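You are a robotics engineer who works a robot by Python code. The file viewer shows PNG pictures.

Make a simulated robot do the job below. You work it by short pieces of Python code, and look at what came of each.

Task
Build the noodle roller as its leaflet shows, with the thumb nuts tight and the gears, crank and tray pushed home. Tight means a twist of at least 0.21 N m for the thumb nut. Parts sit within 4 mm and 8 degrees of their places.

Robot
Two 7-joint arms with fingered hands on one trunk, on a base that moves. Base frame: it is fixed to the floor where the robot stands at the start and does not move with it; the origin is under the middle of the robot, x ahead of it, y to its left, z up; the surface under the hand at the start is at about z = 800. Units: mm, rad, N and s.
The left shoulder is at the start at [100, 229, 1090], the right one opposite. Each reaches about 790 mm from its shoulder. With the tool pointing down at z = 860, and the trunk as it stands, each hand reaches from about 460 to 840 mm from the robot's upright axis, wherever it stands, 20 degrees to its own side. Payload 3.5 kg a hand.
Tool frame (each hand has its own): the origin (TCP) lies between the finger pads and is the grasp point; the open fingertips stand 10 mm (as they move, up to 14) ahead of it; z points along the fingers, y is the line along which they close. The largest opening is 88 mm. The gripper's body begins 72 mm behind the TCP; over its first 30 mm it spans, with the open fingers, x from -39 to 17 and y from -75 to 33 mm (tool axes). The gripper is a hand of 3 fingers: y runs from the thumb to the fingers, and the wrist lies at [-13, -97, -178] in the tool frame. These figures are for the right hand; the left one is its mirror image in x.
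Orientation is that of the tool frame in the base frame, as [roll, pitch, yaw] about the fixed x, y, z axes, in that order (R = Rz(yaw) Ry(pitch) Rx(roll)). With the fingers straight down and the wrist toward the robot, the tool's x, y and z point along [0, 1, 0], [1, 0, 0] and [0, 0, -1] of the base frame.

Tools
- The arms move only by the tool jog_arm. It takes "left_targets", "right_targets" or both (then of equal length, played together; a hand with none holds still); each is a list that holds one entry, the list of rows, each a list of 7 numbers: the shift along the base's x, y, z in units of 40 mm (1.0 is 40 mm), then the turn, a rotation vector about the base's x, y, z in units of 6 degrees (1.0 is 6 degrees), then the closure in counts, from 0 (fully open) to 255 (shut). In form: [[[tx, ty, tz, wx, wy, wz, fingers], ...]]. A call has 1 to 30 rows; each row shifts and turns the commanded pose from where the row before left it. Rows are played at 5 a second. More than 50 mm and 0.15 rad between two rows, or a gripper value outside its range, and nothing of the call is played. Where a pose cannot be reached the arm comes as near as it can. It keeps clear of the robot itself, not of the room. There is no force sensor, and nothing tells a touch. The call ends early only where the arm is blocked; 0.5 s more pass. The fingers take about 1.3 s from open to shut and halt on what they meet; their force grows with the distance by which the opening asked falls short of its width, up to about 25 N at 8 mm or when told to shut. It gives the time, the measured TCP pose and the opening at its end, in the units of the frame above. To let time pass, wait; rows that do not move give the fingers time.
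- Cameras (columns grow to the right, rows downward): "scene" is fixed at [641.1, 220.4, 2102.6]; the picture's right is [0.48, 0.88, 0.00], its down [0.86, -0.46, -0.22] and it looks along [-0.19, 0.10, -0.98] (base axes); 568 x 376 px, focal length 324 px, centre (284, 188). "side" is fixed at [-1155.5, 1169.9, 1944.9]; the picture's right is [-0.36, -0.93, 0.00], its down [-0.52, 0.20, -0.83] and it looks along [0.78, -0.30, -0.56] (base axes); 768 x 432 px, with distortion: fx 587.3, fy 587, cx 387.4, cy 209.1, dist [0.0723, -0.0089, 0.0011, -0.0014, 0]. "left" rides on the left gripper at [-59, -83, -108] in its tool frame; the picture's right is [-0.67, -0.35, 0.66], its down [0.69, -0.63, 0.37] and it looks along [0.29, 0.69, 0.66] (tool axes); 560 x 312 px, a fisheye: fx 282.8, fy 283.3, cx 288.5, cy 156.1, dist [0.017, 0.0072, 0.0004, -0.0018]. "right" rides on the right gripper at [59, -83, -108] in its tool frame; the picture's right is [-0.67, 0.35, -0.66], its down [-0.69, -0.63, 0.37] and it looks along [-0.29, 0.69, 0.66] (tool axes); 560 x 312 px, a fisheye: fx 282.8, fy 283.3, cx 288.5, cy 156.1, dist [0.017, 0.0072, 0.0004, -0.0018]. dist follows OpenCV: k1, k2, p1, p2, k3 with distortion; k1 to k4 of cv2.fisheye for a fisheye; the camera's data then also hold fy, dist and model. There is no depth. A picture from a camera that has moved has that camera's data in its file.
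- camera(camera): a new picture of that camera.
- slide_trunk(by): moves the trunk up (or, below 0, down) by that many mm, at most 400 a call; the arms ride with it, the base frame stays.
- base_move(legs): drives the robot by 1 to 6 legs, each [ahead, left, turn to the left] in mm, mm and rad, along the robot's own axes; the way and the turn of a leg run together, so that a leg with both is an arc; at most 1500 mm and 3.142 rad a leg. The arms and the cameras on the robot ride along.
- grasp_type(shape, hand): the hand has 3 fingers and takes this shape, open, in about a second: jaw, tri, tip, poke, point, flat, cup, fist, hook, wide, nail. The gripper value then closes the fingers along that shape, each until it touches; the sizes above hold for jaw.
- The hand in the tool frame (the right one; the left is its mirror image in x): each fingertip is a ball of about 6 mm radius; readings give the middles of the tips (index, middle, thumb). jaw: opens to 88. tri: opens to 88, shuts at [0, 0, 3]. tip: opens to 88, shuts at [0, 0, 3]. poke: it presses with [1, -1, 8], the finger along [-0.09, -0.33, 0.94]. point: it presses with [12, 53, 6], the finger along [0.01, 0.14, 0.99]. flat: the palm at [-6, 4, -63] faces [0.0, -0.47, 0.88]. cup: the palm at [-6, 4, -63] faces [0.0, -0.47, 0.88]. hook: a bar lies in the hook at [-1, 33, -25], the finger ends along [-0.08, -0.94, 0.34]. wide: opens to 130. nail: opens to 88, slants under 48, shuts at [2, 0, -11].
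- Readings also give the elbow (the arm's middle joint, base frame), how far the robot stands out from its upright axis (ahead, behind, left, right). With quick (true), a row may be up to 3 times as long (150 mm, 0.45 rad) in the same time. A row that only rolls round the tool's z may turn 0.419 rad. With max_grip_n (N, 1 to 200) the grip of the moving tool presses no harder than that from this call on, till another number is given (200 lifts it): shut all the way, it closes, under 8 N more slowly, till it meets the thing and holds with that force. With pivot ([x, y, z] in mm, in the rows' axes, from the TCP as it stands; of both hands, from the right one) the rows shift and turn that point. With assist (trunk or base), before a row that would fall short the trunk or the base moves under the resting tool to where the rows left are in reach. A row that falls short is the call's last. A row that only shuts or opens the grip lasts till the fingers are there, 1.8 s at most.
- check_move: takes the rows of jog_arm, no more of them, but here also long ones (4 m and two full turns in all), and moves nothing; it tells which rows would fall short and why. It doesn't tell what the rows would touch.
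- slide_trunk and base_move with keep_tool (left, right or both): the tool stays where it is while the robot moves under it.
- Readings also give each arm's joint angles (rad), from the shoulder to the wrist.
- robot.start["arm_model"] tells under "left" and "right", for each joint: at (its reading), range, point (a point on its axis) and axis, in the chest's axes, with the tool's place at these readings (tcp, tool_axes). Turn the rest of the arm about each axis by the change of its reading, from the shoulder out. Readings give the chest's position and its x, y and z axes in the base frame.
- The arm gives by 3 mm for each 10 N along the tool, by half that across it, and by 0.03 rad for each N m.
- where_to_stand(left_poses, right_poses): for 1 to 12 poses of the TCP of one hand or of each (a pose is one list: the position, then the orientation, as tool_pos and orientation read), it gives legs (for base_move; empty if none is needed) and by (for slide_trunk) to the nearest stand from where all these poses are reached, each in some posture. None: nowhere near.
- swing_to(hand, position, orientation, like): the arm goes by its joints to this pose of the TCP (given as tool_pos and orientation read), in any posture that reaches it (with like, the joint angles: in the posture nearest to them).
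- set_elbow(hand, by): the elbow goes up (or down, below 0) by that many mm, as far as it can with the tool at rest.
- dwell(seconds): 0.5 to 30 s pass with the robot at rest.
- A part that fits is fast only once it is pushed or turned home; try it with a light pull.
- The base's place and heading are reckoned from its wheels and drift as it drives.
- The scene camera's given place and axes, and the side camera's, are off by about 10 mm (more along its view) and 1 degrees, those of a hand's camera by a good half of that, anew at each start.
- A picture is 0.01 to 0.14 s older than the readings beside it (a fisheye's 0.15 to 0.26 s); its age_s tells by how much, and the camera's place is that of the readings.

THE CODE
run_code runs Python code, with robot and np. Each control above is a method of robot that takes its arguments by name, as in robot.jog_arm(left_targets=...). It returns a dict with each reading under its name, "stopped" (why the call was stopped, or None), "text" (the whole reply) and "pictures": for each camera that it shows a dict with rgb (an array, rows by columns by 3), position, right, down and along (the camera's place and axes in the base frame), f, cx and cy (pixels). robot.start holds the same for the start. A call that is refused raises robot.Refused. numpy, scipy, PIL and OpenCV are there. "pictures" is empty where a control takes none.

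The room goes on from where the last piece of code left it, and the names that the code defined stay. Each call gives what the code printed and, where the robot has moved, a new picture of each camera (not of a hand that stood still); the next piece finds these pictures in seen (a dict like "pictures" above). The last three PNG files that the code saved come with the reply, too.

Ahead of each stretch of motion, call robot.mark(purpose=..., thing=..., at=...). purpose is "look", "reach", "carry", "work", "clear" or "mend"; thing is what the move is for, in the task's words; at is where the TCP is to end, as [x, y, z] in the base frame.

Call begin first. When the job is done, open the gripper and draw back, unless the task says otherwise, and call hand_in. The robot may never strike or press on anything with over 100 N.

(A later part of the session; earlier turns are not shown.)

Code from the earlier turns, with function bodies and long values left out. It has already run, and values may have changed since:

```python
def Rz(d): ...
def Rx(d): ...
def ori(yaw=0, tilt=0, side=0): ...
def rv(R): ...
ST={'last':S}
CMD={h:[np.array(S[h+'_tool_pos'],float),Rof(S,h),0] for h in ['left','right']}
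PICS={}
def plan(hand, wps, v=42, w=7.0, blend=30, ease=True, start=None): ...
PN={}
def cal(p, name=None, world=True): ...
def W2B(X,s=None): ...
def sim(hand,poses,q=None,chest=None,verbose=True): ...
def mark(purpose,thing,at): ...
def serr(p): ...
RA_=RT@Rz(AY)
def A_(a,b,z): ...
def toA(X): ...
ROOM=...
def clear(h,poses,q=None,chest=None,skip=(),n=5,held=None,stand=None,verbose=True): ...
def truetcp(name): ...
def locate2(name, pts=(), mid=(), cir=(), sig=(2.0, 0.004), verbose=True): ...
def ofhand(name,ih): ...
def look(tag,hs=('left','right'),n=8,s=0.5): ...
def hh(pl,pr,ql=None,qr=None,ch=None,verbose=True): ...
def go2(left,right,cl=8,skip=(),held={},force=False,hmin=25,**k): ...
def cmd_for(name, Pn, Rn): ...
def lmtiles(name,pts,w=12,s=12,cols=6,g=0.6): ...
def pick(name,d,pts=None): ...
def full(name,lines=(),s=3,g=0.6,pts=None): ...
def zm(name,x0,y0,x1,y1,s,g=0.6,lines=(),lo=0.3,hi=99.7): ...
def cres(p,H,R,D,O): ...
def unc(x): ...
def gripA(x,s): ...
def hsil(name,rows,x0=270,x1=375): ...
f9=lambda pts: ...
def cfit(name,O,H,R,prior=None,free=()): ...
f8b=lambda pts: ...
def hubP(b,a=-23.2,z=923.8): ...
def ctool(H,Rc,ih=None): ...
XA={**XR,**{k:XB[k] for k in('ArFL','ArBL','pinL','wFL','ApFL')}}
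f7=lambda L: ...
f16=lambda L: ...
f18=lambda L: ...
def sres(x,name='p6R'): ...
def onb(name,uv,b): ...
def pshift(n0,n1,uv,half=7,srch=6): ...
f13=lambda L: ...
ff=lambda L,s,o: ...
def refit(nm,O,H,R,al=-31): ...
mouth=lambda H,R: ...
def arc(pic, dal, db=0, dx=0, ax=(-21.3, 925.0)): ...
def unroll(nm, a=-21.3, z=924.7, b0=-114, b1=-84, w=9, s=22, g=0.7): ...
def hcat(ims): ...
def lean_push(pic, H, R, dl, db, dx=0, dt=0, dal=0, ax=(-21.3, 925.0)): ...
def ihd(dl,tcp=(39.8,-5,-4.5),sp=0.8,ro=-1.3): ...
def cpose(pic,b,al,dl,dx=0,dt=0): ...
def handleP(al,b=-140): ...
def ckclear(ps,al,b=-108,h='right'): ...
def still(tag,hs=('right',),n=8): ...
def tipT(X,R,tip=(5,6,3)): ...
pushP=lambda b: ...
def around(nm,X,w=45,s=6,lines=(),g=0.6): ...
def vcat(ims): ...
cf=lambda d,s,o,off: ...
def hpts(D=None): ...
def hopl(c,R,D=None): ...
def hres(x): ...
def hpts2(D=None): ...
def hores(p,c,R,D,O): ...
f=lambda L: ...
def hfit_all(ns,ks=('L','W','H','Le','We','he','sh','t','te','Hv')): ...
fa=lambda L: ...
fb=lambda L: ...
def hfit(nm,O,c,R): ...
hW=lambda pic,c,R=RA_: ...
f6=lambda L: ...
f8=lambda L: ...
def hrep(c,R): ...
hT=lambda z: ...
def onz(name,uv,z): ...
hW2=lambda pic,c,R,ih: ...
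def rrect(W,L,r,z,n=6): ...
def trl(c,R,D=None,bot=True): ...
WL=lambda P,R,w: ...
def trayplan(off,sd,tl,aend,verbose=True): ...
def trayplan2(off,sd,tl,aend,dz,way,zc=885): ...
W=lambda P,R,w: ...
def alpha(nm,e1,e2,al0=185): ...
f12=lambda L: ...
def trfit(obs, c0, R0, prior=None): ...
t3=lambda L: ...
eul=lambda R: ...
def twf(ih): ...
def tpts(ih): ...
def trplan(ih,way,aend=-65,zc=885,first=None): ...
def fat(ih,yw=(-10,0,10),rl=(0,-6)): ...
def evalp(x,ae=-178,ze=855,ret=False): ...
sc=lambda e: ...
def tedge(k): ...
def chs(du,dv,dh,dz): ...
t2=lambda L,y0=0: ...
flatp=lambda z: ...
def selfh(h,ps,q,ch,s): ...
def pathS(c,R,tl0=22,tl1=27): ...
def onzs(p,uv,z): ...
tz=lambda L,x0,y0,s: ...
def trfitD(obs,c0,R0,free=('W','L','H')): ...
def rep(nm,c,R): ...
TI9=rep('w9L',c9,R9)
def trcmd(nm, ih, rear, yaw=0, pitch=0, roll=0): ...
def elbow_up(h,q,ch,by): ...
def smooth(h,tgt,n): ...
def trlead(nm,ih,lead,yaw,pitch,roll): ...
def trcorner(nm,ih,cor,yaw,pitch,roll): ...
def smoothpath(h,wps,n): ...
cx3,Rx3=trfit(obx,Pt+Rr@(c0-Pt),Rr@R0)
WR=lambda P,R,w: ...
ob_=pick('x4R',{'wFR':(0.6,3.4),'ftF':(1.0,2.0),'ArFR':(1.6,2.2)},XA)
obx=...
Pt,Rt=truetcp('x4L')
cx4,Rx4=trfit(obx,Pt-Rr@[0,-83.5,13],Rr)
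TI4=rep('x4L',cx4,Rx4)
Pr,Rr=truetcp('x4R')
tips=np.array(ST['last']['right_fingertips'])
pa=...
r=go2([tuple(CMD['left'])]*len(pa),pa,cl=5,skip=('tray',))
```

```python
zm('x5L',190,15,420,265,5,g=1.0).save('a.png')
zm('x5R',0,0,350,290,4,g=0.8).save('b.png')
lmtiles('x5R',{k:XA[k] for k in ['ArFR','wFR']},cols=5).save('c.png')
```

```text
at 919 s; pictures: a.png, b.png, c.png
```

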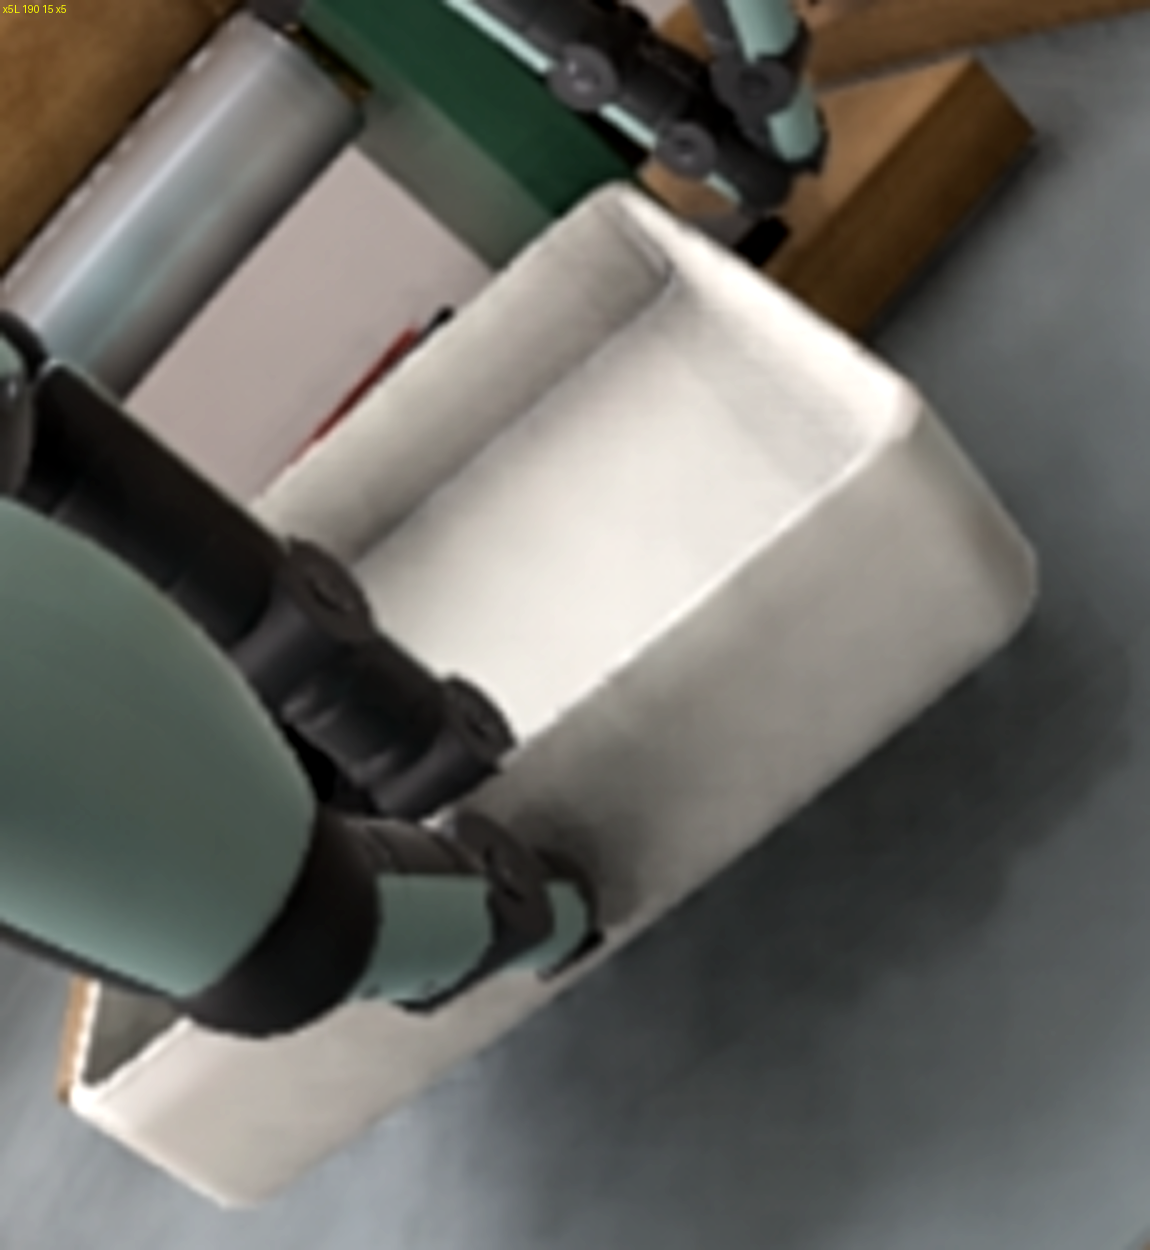

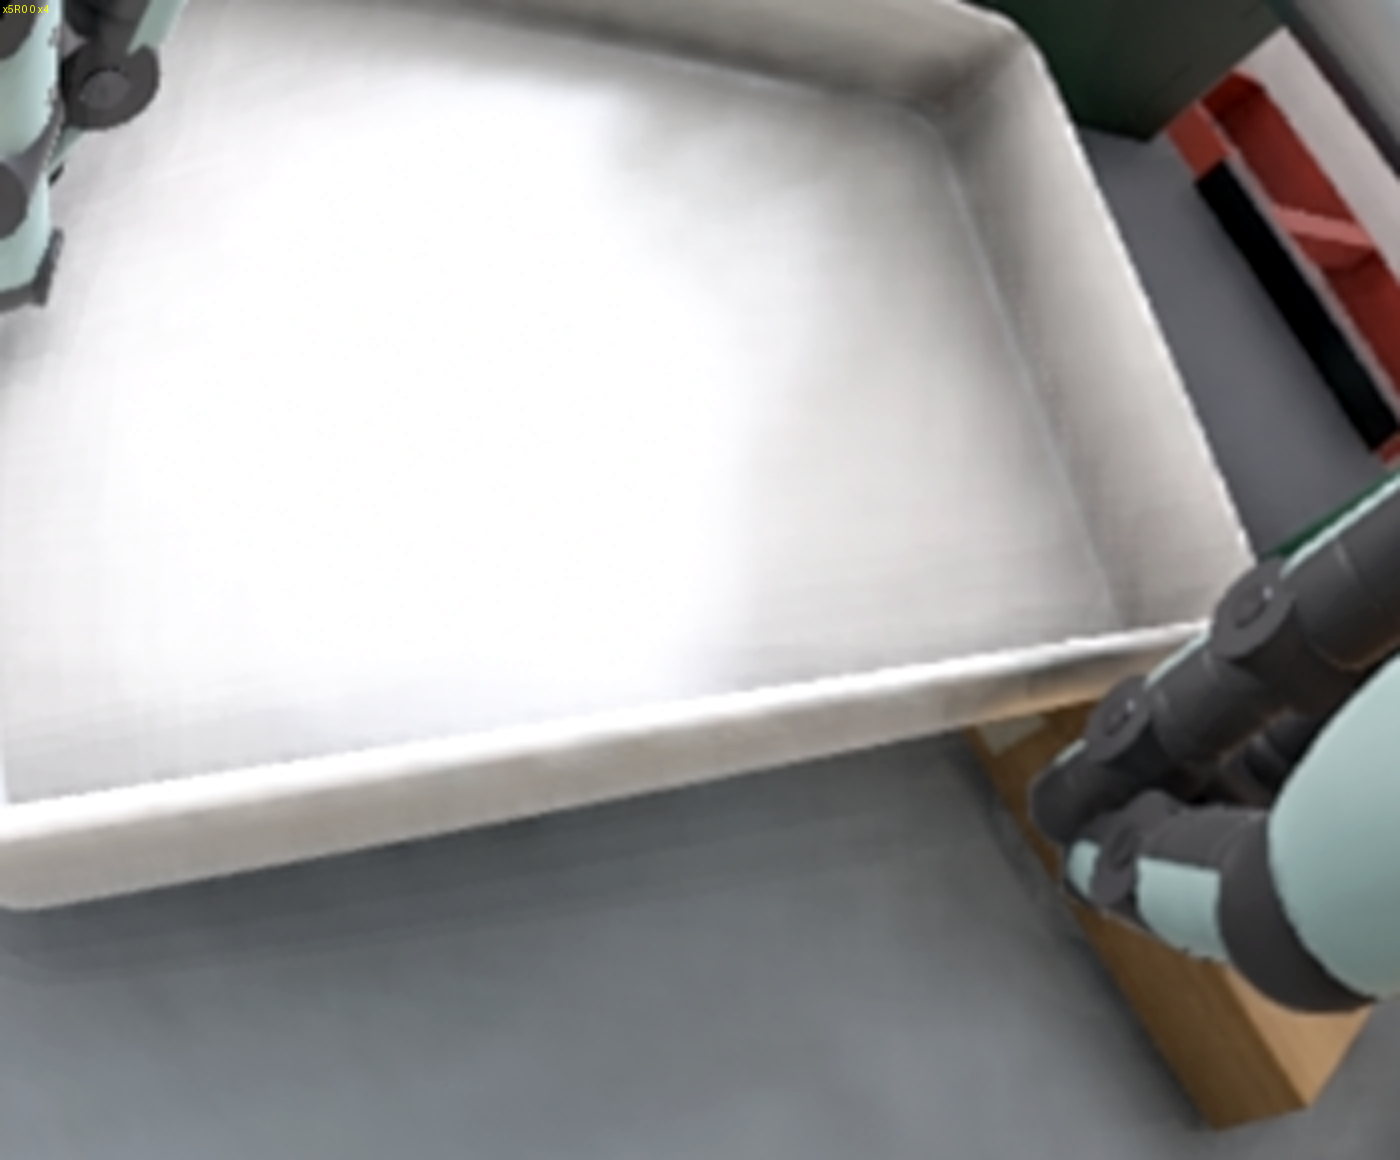

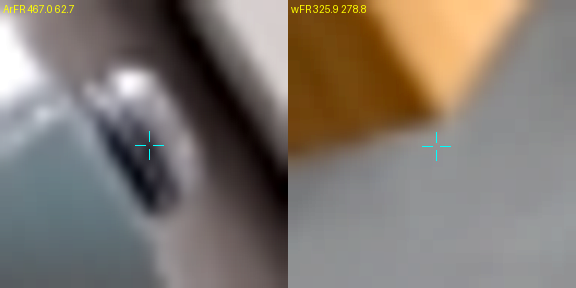

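```python
ob_=pick('x5R',{'wFR':(1.0,-2.0),'ArFR':(1.5,-1.0)},XA)
locate2('x5R',pts=[(XA[k],uv,1.0) for k,uv in ob_.items()]+[(A_(65,64.6,832),tz([(1147,141)],0,0,4)[0],0.5)],sig=(2.0,0.005))
locate2('x5L',pts=[(XA['wFR'],tz([(972,57)],190,15,5)[0],1.0),(XA['wFL'],tz([(58,1095)],190,15,5)[0],1.0)],sig=(2.0,0.005))
obx={'x5L':{'rb':tz([(280,1192),(480,1048),(700,885),(850,768),(990,652)],190,15,5),'rt':tz([(110,1085),(530,738),(700,600),(870,455)],190,15,5),'ft':tz([(650,197),(780,285),(890,365)],190,15,5),'lt':tz([(590,195),(470,300),(270,487)],190,15,5),'nt':tz([(87,990),(72,1070)],190,15,5)},
     'x5R':{'lt':tz([(1050,75),(1145,295),(1250,545)],0,0,4),'nt':tz([(975,8)],0,0,4),'fb':tz([(60,903),(400,845),(700,783),(950,732)],0,0,4)}}
Pt,Rt=truetcp('x5L');Rr=RA_@Rz(-12)@Rx(6)@Rz(-90)
cx5,Rx5=trfit(obx,Pt-Rr@[0,-83.5,13],Rr)
TI5=rep('x5L',cx5,Rx5)
tips=np.array(ST['last']['left_fingertips']);print('L tips in tray',((tips@Rt.T+Pt-cx5)@Rx5).round(1))
Pr,Rr=truetcp('x5R');tips=np.array(ST['last']['right_fingertips']);print('R tips in tray',((tips@Rr.T+Pr-cx5)@Rx5).round(1),'in A',[toA(a).round(1) for a in tips@Rr.T+Pr],toA(Pr).round(1))
print('rel rotation in tool',np.degrees(rv(TI5[1]@TI9[1].T)).round(1))
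print([toA(cx5+Rx5@[x,y,0]).round(1) for y in(83,-83) for x in (-61,0,61)], toA(Pt).round(1))
vcat([full('x5L',trl(cx5,Rx5),s=2),full('x5R',trl(cx5,Rx5),s=2)]).save('a.png')
```

```text
locate x5R [ 1.4  1.9 -1.2] [0.29 0.03 0.  ] [ 0.1  0.1 -0.2 -0.1  0.2  0.1]
locate x5L [-1.   1.  -0.1] [ 0.04 -0.03 -0.15] [-0.  -0.  -0.   0.1]
rms 0.61
tray [-151.4    4.6  834.4] ypr [-12.5  -3.3   3.8] corners z [np.float64(833.7), np.float64(825.4), np.float64(843.5), np.float64(835.1)] lead [-68.6 -13.7 839.3] rear [-234.3   23.   829.5]
 tcp in tray [ -2.3 -80.9  16.3] tool z in tray [ 0.074  0.345 -0.936] tool y in tray [-0.051  0.938  0.342]
L tips in tray [[  4.2 -78.3  15. ]
 [-11.9 -78.3  14.2]
 [  0.4 -87.8  12. ]]
R tips in tray [[78.7 39.  17. ]
 [90.8 48.5 19.2]
 [86.1 40.9 19.9]] in A [array([-131.3,  -81.4,  848.3]), array([-124.8,  -95.4,  850.2]), array([-131.2,  -89.2,  850.8])] [-130.4  -87.5  851.4]
rel rotation in tool [-2.1  7.2 -3.8]
[array([-57.6,  46.2, 843.2]), array([-70.5, -13.3, 839.2]), array([-83.5, -72.8, 835.1]), array([-219.4,   82. ,  833.7]), array([-232.4,   22.5,  829.7]), array([-245.3,  -36.9,  825.6])] [-230.9   23.5  846.2]
at 919 s; pictures: a.png
```

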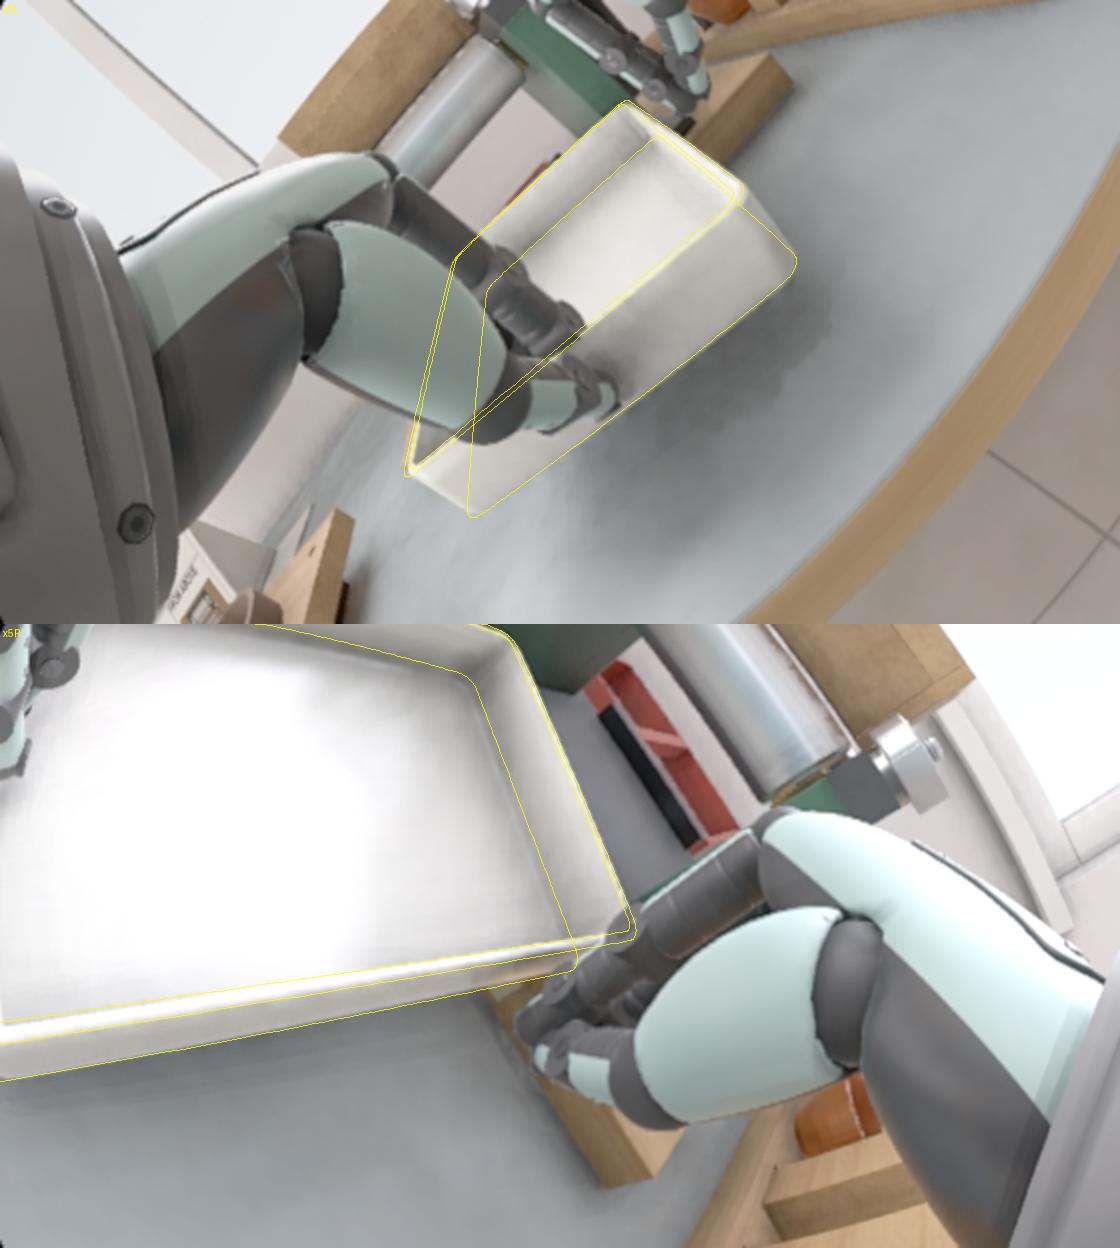

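```python
Lt=trcmd('x5L',TI5,(-233.5,13.5,832.2),-4,0.2,0)
Pc,Rc=cmd_for('x5R',A_(-114,-74.8,851),ori(27,9,0))
pl=smooth('left',Lt,7);pr=smooth('right',(Pc,Rc,255),6)
mark('carry','tray',Lt[0])
r=go2(pl,pr+[pr[-1]],cl=5,skip=('tray',));print(r['left_fingertips'],r['left_width'])
look('x6',('left','right'));print(ST['last']['left_fingertips'])
PN['x6L']=PN['x5L'].copy();PN['x6R']=PN['x5R'].copy()
vcat([full('x6L',trl(*ofhand('x6L',TI5)),s=2),full('x6R',trl(*ofhand('x6L',TI5)),s=2,pts=XA)]).save('a.png')
```

```text
left ok rows 7 min margin 0.72 j2 row 6 err 0.0 camgap 102 max dq 0.02 elbow zmin 1045 end elb [  90.  448. 1045.] q [ 1.04  0.32 -1.43  1.63  0.47 -1.68  2.28]
  clear: [('table', (37, 'thumb', 0)), ('wood', (120, 'fing', 6)), ('plate', (128, 'fing', 6)), ('ring', (141, 'fore', 6))]
right ok rows 7 min margin 1.03 j4 row 0 err 0.1 camgap 100 max dq 0.03 elbow zmin 1107 end elb [  71. -197. 1113.] q [ 1.09  0.79 -1.31  1.39  0.95 -0.6   0.84]
  clear: [('frameR', (17, 'knuck', 6)), ('capR', (18, 'knuck', 5)), ('wood', (22, 'fing', 6)), ('plate', (23, 'fing', 6))]
  hands (59, 'palm', 'cam', 5)
t 920.7 stopped None base [-286.2, 107.1, 0.27] chest [-292.7, 103.4, 1208.2]
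left T [240.1 118.3 849.3] err [ 0.3 -1.3 -0.9] rot err [ 0.36 -0.11  0.01] w 0.0 elb [  69.  434. 1044.] q [ 1.03  0.31 -1.42  1.63  0.46 -1.69  2.27]
right T [348.1  24.6 850.9] err [-0.9 -0.7 -1.7] rot err [-0.06 -0.11 -0.17] w 0.2 elb [  33. -209. 1117.] q [ 1.08  0.79 -1.3   1.4   0.93 -0.61  0.86]
[[-6.4, 1.7, 2.6], [9.5, 1.7, 3.1], [-1.6, -7.9, 2.5]] 0.0
left settled [266.5 137.9 849.5] err [ 0.1 -0.4 -0.7] [ 0.36 -0.12  0.01]
[[-6.4, 1.7, 2.6], [8.0, 0.7, 1.8], [0.3, -7.6, 1.1]]
at 921 s; pictures: scene, right, left, side, a.png
```

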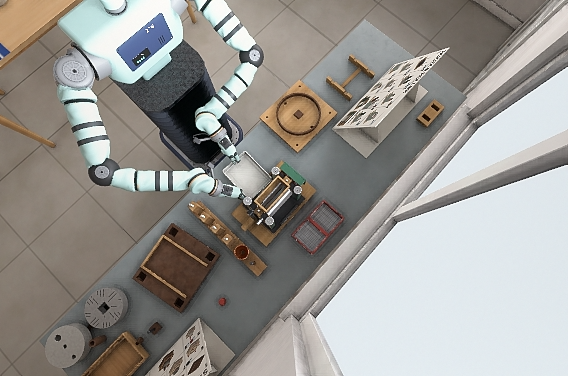

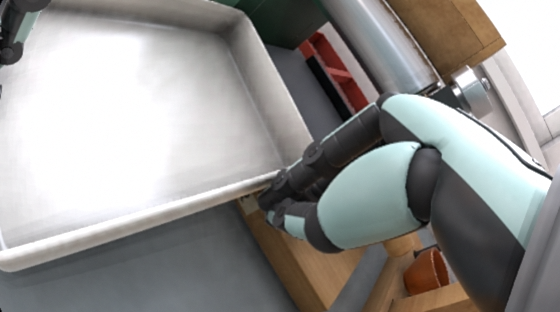

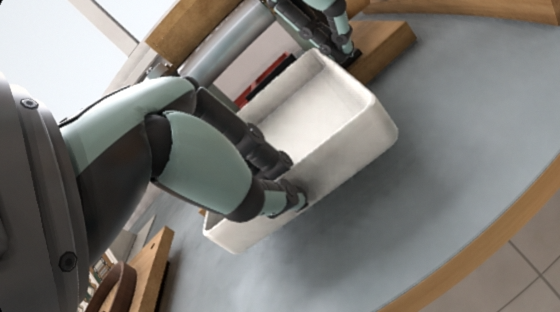

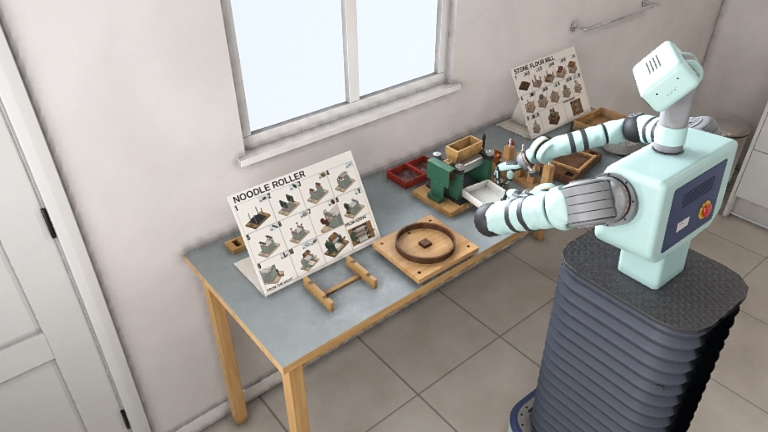

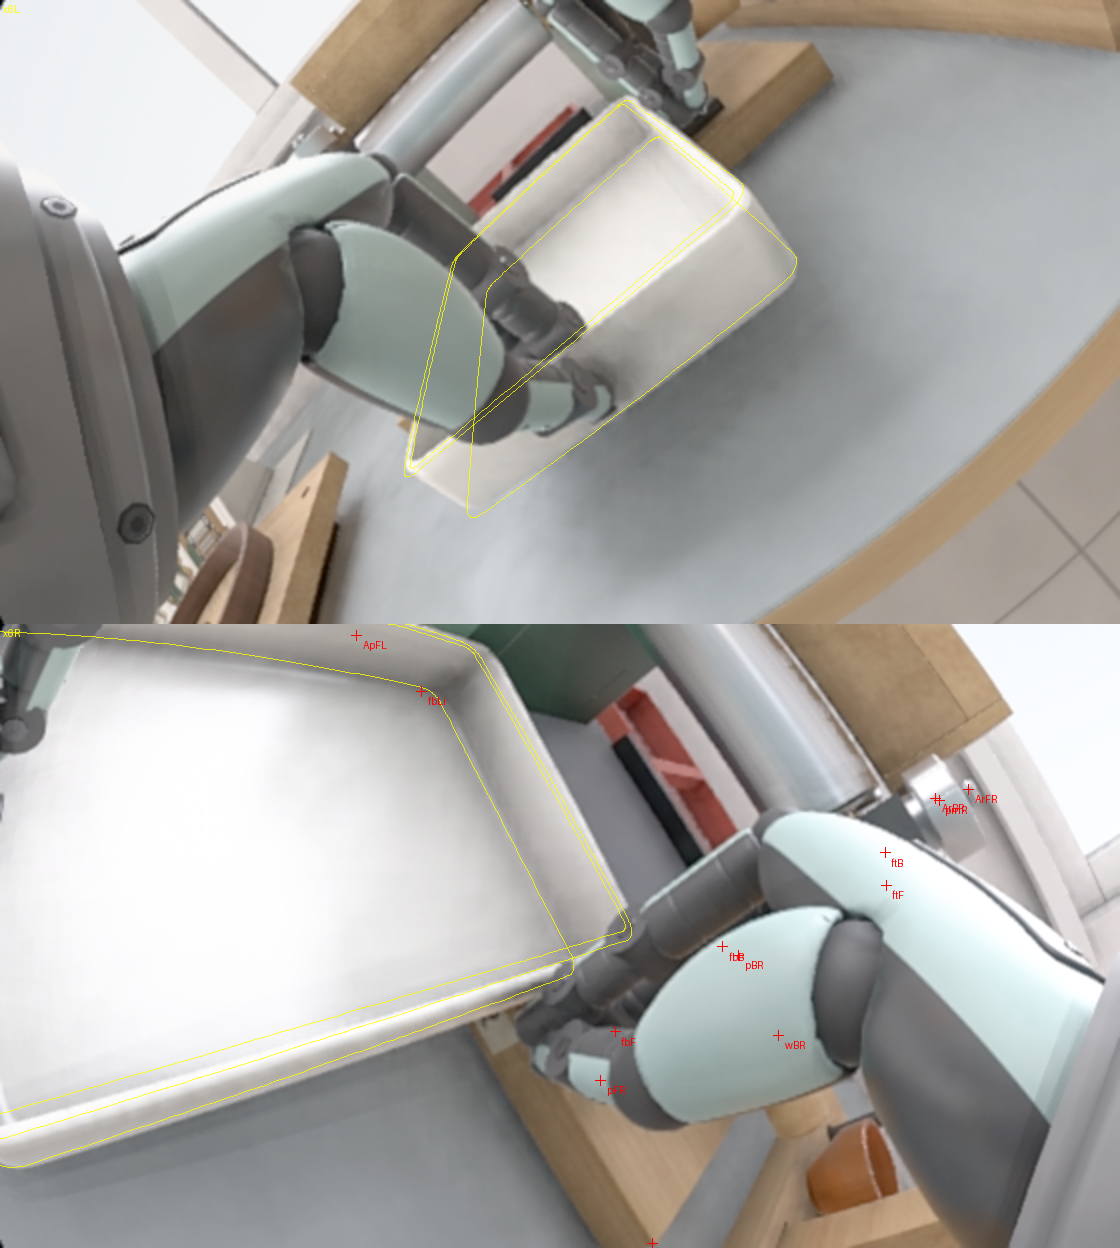

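```python
zm('x6L',190,15,420,265,5,g=1.0).save('a.png')
zm('x6R',0,0,350,312,4,g=0.7).save('b.png')
lmtiles('x6R',{k:XA[k] for k in ['ArFR','wFR']},cols=5).save('c.png')
```

```text
at 921 s; pictures: a.png, b.png, c.png
```

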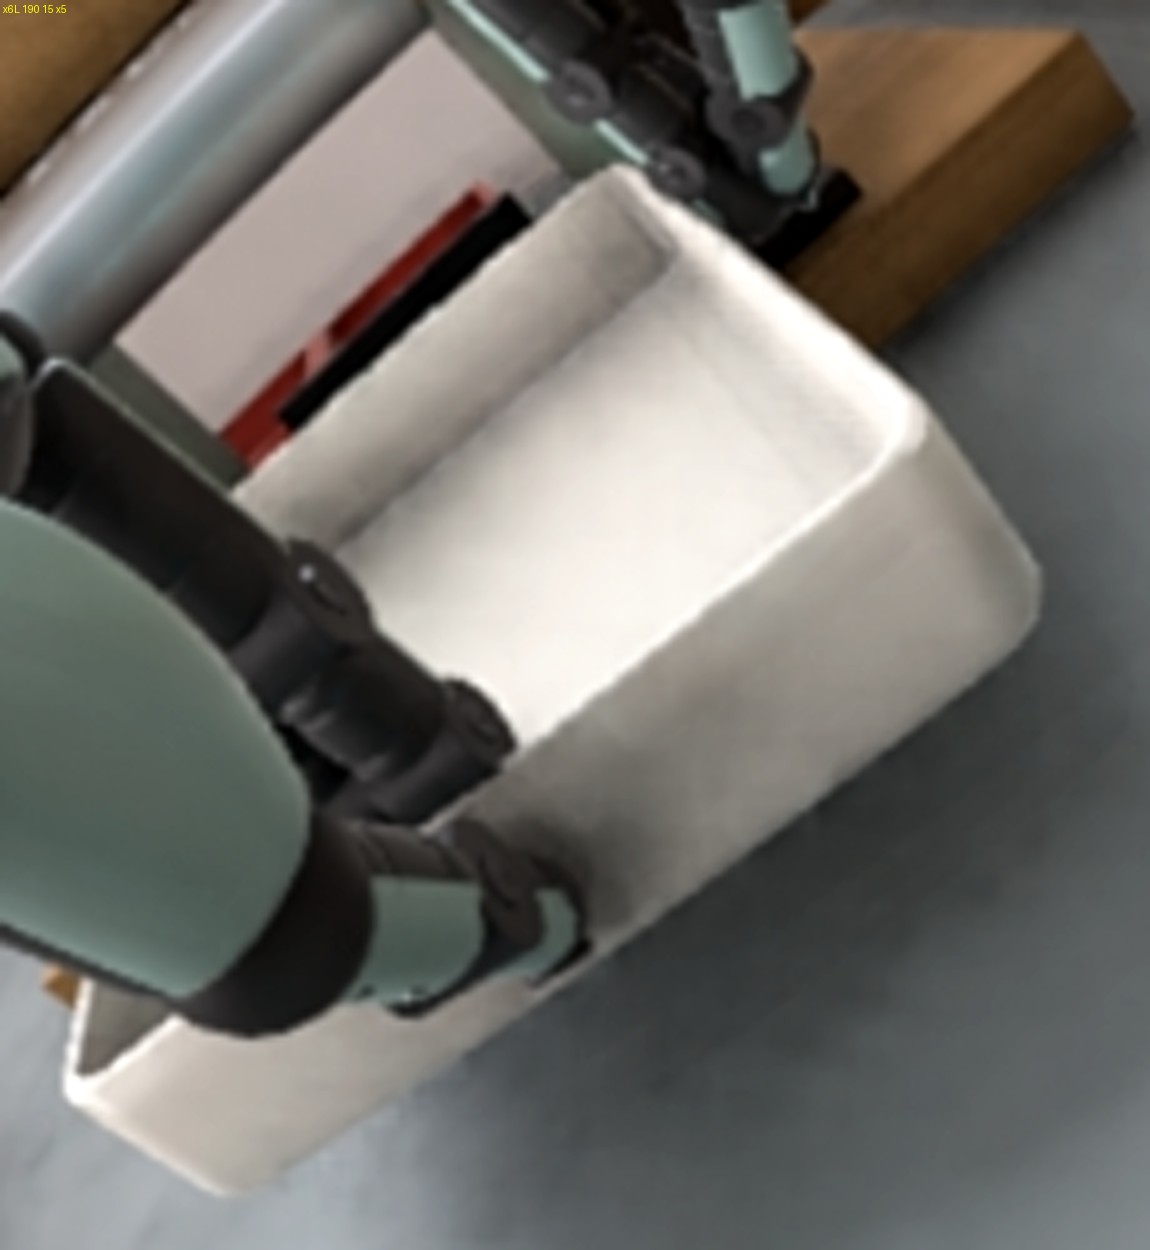

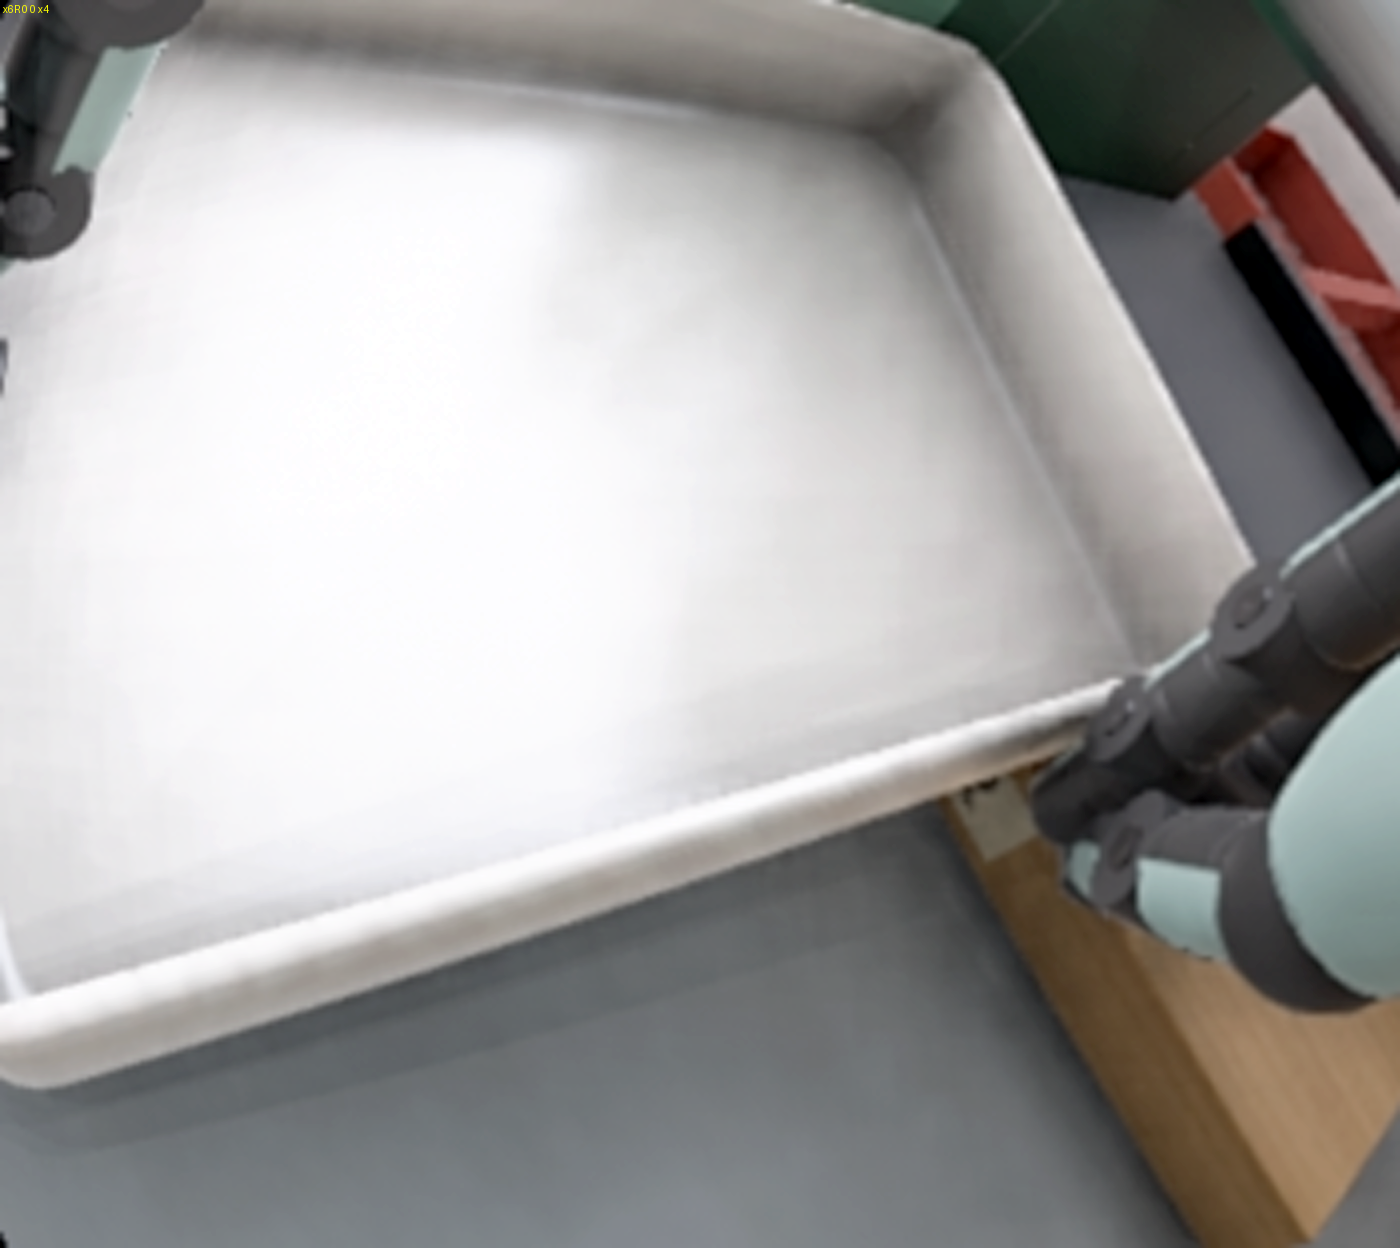

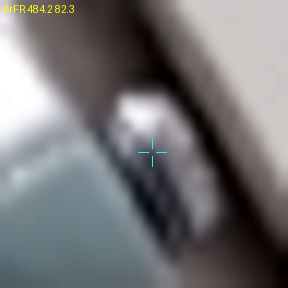

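```python
ob_=pick('x6R',{'ArFR':(1.6,0.3)},XA)
locate2('x6R',pts=[(XA['ArFR'],ob_['ArFR'],1.0),(XA['wFR'],tz([(1314,1240)],0,0,4)[0],1.0),(A_(65,64.6,832),tz([(1175,200)],0,0,4)[0],0.5)],sig=(2.0,0.005))
locate2('x6L',pts=[(XA['wFR'],tz([(1080,32)],190,15,5)[0],1.0),(XA['wFL'],tz([(40,984)],190,15,5)[0],1.0),(XA['pFR'],tz([(841,166)],190,15,5)[0],1.0)],sig=(2.0,0.005))
obx={'x6L':{'rb':tz([(270,1183),(480,1040),(700,888),(850,776),(990,668)],190,15,5),'rt':tz([(110,1075),(530,742),(700,612),(875,470)],190,15,5),'ft':tz([(660,190),(780,278),(890,368)],190,15,5),'lt':tz([(590,180),(430,315),(250,475)],190,15,5),'nt':tz([(80,990),(66,1065)],190,15,5)},
     'x6R':{'lt':tz([(1010,95),(1130,320),(1250,555)],0,0,4),'nt':tz([(860,5),(945,32)],0,0,4),'fb':tz([(90,1080),(400,985),(700,885),(930,803)],0,0,4)}}
cx6,Rx6=trfit(obx,*ofhand('x6L',TI5))
TI6=rep('x6L',cx6,Rx6)
Pr,Rr=truetcp('x6R');tips=np.array(ST['last']['right_fingertips']);print('R tips in tray',((tips@Rr.T+Pr-cx6)@Rx6).round(1),toA(Pr).round(1))
print('tangents',[toA(cx6+Rx6@[x,78,z]).round(1) for x in (-63.3,63.3) for z in(0,25.7)], toA(truetcp('x6L')[0]).round(1))
fr=[[A_(a,b,832),A_(a,b,931)] for a in(-65,65) for b in(-64.5,64.5)]+[[A_(-65,b,832),A_(65,b,832)] for b in(-64.5,64.5)]
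vcat([full('x6L',trl(cx6,Rx6)+fr,s=2),full('x6R',trl(cx6,Rx6)+fr,s=2)]).save('a.png')
```

```text
locate x6R [ 0.9  2.4 -1.8] [ 0.22 -0.08 -0.05] [-0.1 -0.1  0.  -0.   0.   0.2]
locate x6L [-0.8  1.  -1. ] [ 0.23 -0.09 -0.21] [-0.2 -0.3 -0.   0.1  0.2  0.3]
rms 0.66
tray [-146.3    6.3  833.6] ypr [-4.8 -1.5  1.2] corners z [np.float64(832.6), np.float64(830.1), np.float64(837.1), np.float64(834.5)] lead [-61.7  -0.8 835.8] rear [-231.    13.5  831.4]
 tcp in tray [ -2.4 -81.5  16.5] tool z in tray [ 0.089  0.322 -0.943] tool y in tray [-0.076  0.946  0.316]
R tips in tray [[72.  36.1 14.8]
 [84.9 44.6 16.6]
 [79.6 37.4 17.4]] [-115.5  -74.7  850.9]
tangents [array([-63.3,  62.8, 836.9]), array([-64. ,  62.4, 862.6]), array([-73.9, -63.3, 834.3]), array([-74.7, -63.8, 860. ])] [-227.8   15.4  848. ]
at 921 s; pictures: a.png
```

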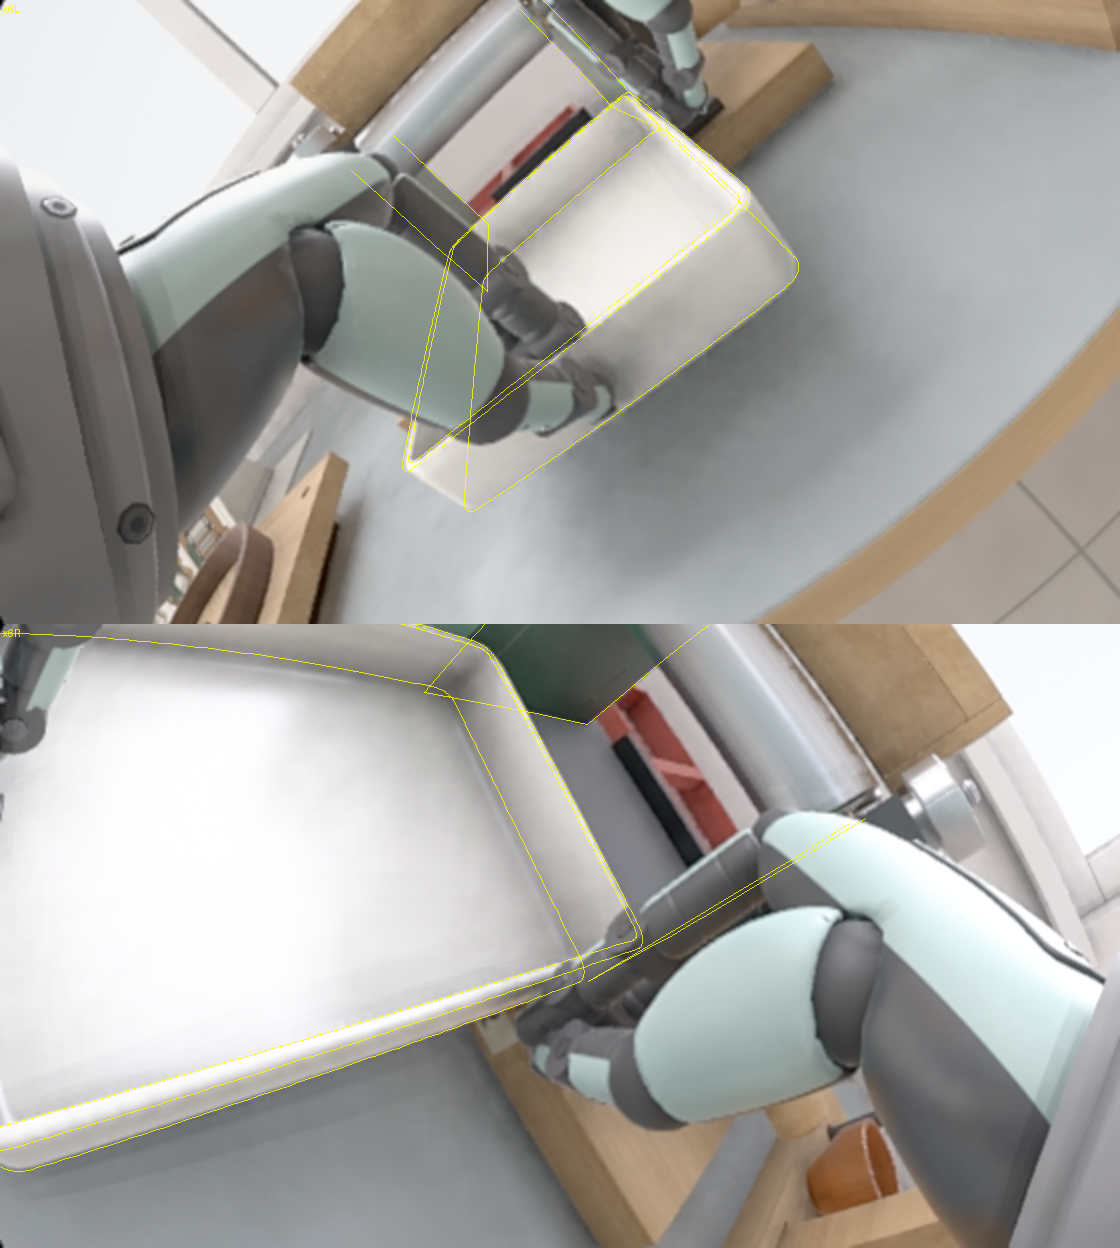

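```python
seq=[(-229.8,11,-3.8,-75.0),(-227,7,-2.4,-76.0),(-222.5,3.8,-1.3,-77.0),(-216,1.6,-0.5,-77.8),(-208,0.4,0,-78.6),(-201,0,0,-80),(-197,0,0,-83)]
pl=[trcmd('x6L',TI6,(a,b,832.4),y,0.8,-0.6) for a,b,y,f in seq]
pr=[(*cmd_for('x6R',A_(-115.5,f,851),ori(27,9,0)),255) for a,b,y,f in seq]
mark('work','tray',W2B(A_(-90,0,848)))
r=go2(pl,pr,cl=5,skip=('tray',));print(r['left_fingertips'],r['left_width'])
look('x7',('left','right'));print(ST['last']['left_fingertips'])
PN['x7L']=PN['x6L'].copy();PN['x7R']=PN['x6R'].copy()
vcat([full('x7L',trl(*ofhand('x7L',TI6)),s=2),full('x7R',trl(*ofhand('x7L',TI6)),s=2,pts=XA)]).save('a.png')
```

```text
left ok rows 7 min margin 0.63 j2 row 6 err 0.1 camgap 102 max dq 0.04 elbow zmin 1040 end elb [  93.  419. 1049.] q [ 1.07  0.23 -1.38  1.44  0.5  -1.64  2.26]
  clear: [('table', (40, 'thumb', 0)), ('wood', (89, 'fing', 6)), ('plate', (96, 'fing', 6)), ('frameL', (114, 'fing', 6))]
right ok rows 7 min margin 1.12 j4 row 6 err 0.0 camgap 100 max dq 0.02 elbow zmin 1113 end elb [  69. -201. 1115.] q [ 1.09  0.81 -1.31  1.39  0.96 -0.59  0.83]
  clear: [('frameR', (17, 'knuck', 6)), ('capR', (18, 'knuck', 0)), ('wood', (22, 'fing', 0)), ('plate', (23, 'fing', 6))]
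  hands (45, 'cam', 'cam', 6)
t 923.1 stopped None base [-286.2, 107.1, 0.27] chest [-292.6, 104.2, 1208.3]
left T [272.4 103.9 851.9] err [-1.1 -1.8  0.8] rot err [ 0.33 -0.17 -0.35] w 0.0 elb [  77.  405. 1050.] q [ 1.08  0.23 -1.39  1.45  0.5  -1.65  2.26]
right T [347.3  17.4 853.2] err [-1.5  0.3  0.6] rot err [ 0.17 -0.09 -0.11] w 0.2 elb [  26. -214. 1117.] q [ 1.08  0.82 -1.3   1.41  0.94 -0.6   0.84]
[[-6.4, 1.7, 2.6], [9.1, 1.9, 1.6], [0.3, -7.6, 1.1]] 0.0
left settled [299.7 124.3 851.3] err [-0.9 -1.4  0.1] [ 0.38 -0.19 -0.43]
[[-6.4, 1.7, 2.6], [9.1, 1.9, 1.6], [0.3, -7.6, 1.1]]
at 924 s; pictures: scene, right, left, side, a.png
```

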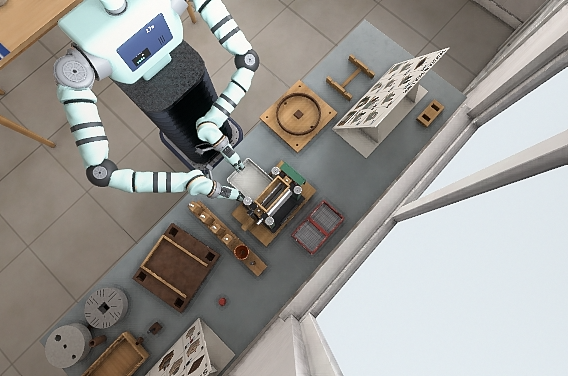

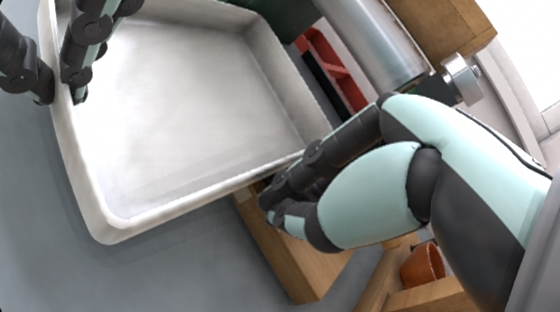

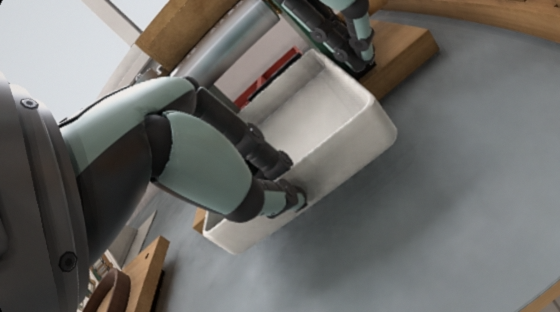

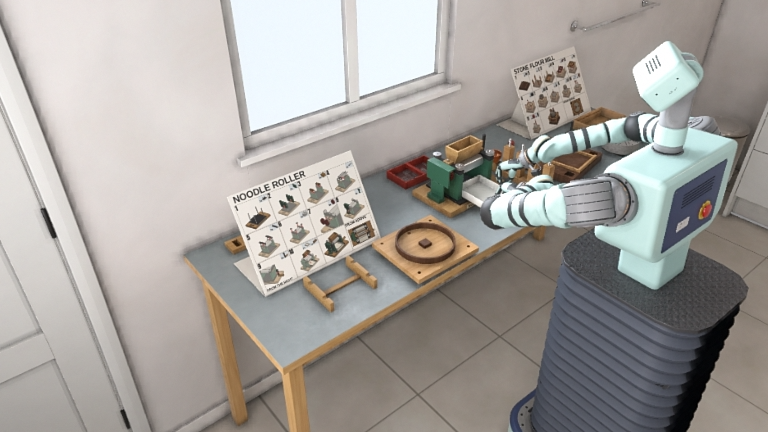

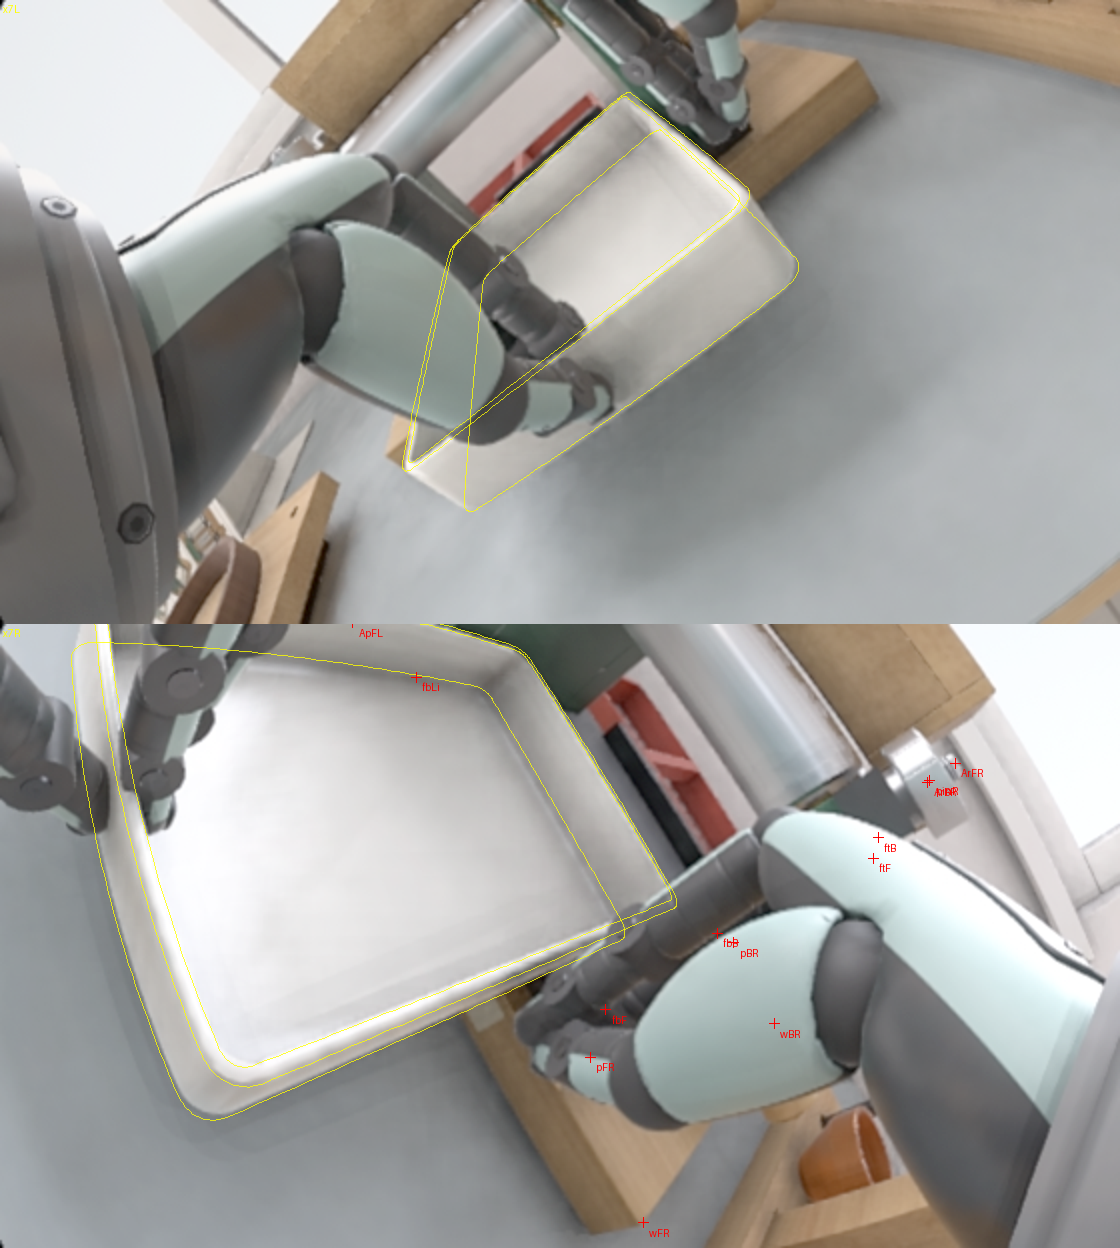

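```python
print('stop corner x6R',toA(onz(cal('x6R'),tz([(1223,245)],0,0,4)[0],831.8)).round(1), 'frame corner',toA(onz(cal('x6R'),tz([(1175,200)],0,0,4)[0],831.8)).round(1))
print('stop corner x5R',toA(onz(cal('x5R'),tz([(1196,182)],0,0,4)[0],831.8)).round(1),toA(onz(cal('x5R'),tz([(1375,452)],0,0,4)[0],831.8)).round(1))
print('stop x8L',toA(onz(cal('w8L'),tz([(116,178)],240,60,5)[0],831.8)).round(1),'w9L',toA(onz(cal('w9L'),tz([(226,227)],190,25,4)[0],831.8)).round(1))
print(toA(ROOM['stop'][0]),ROOM['stop'][1])
pr=plan('right',[WR(A_(-119,-104,885),ori(23,9,0),10),WR(A_(-118,-118,975),ori(10,7,0),35),WR(A_(-82,-120,1025),ori(0,5,0),50)],v=32)
Lg=trcmd('x6L',TI6,(-99,0.6,832.4),0,0.3,-0.6)
pl=[tuple(CMD['left'])]*2+plan('left',[Lg],v=16)
print(len(pl),len(pr));sim('left',pl);clear('left',pl,skip=('tray',));sim('right',pr);clear('right',pr,skip=('tray',));print(hh(pl,pr))
```

```text
stop corner x6R [102.6  73.6 831.8] frame corner [ 89.1  88.2 831.8]
stop corner x5R [103.7  73.8 831.8] [109.3 -23.7 831.8]
stop x8L [ 50.9 -11.2 831.8] w9L [ 31.4  -8.8 831.8]
[ 80.   0. 837.] [ 2. 62.  6.]
10 7
left ok rows 10 min margin 0.54 j2 row 9 err 0.1 camgap 102 max dq 0.08 elbow zmin 1050 end elb [ 109.  377. 1085.] q [ 1.24  0.13 -1.41  0.97  0.51 -1.2   2.06]
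  clear: [('plate', (12, 'fing', 9)), ('wood', (16, 'thumb', 9)), ('rollF2', (31, 'knuck', 9)), ('rollF', (36, 'fing', 9)), ('frameL', (39, 'knuck', 9))]
right ok rows 7 min margin 0.87 j4 row 3 err 0.0 camgap 100 max dq 0.13 elbow zmin 1122 end elb [  89. -202. 1204.] q [ 1.37  0.9  -1.2   1.5   1.28 -1.28  1.36]
  clear: [('nutFR', (17, 'fing', 2)), ('capR', (19, 'knuck', 0)), ('frameR', (20, 'knuck', 0)), ('rod-54-74', (29, 'knuck', 0)), ('plate', (35, 'fing', 0))]
  hands (49, 'cam', 'cam', 0)
[(49, 'cam', 'cam', 0), (65, 'wrist', 'cam', 1), (74, 'wrist', 'cam', 2), (89, 'wrist', 'cam', 3), (106, 'wrist', 'cam', 4), (127, 'wrist', 'cam', 5), (134, 'wrist', 'cam', 6), (126, 'wrist', 'cam', 7), (120, 'wrist', 'cam', 8), (118, 'wrist', 'cam', 9)]
at 924 s; pictures: none, as the robot has not moved
```

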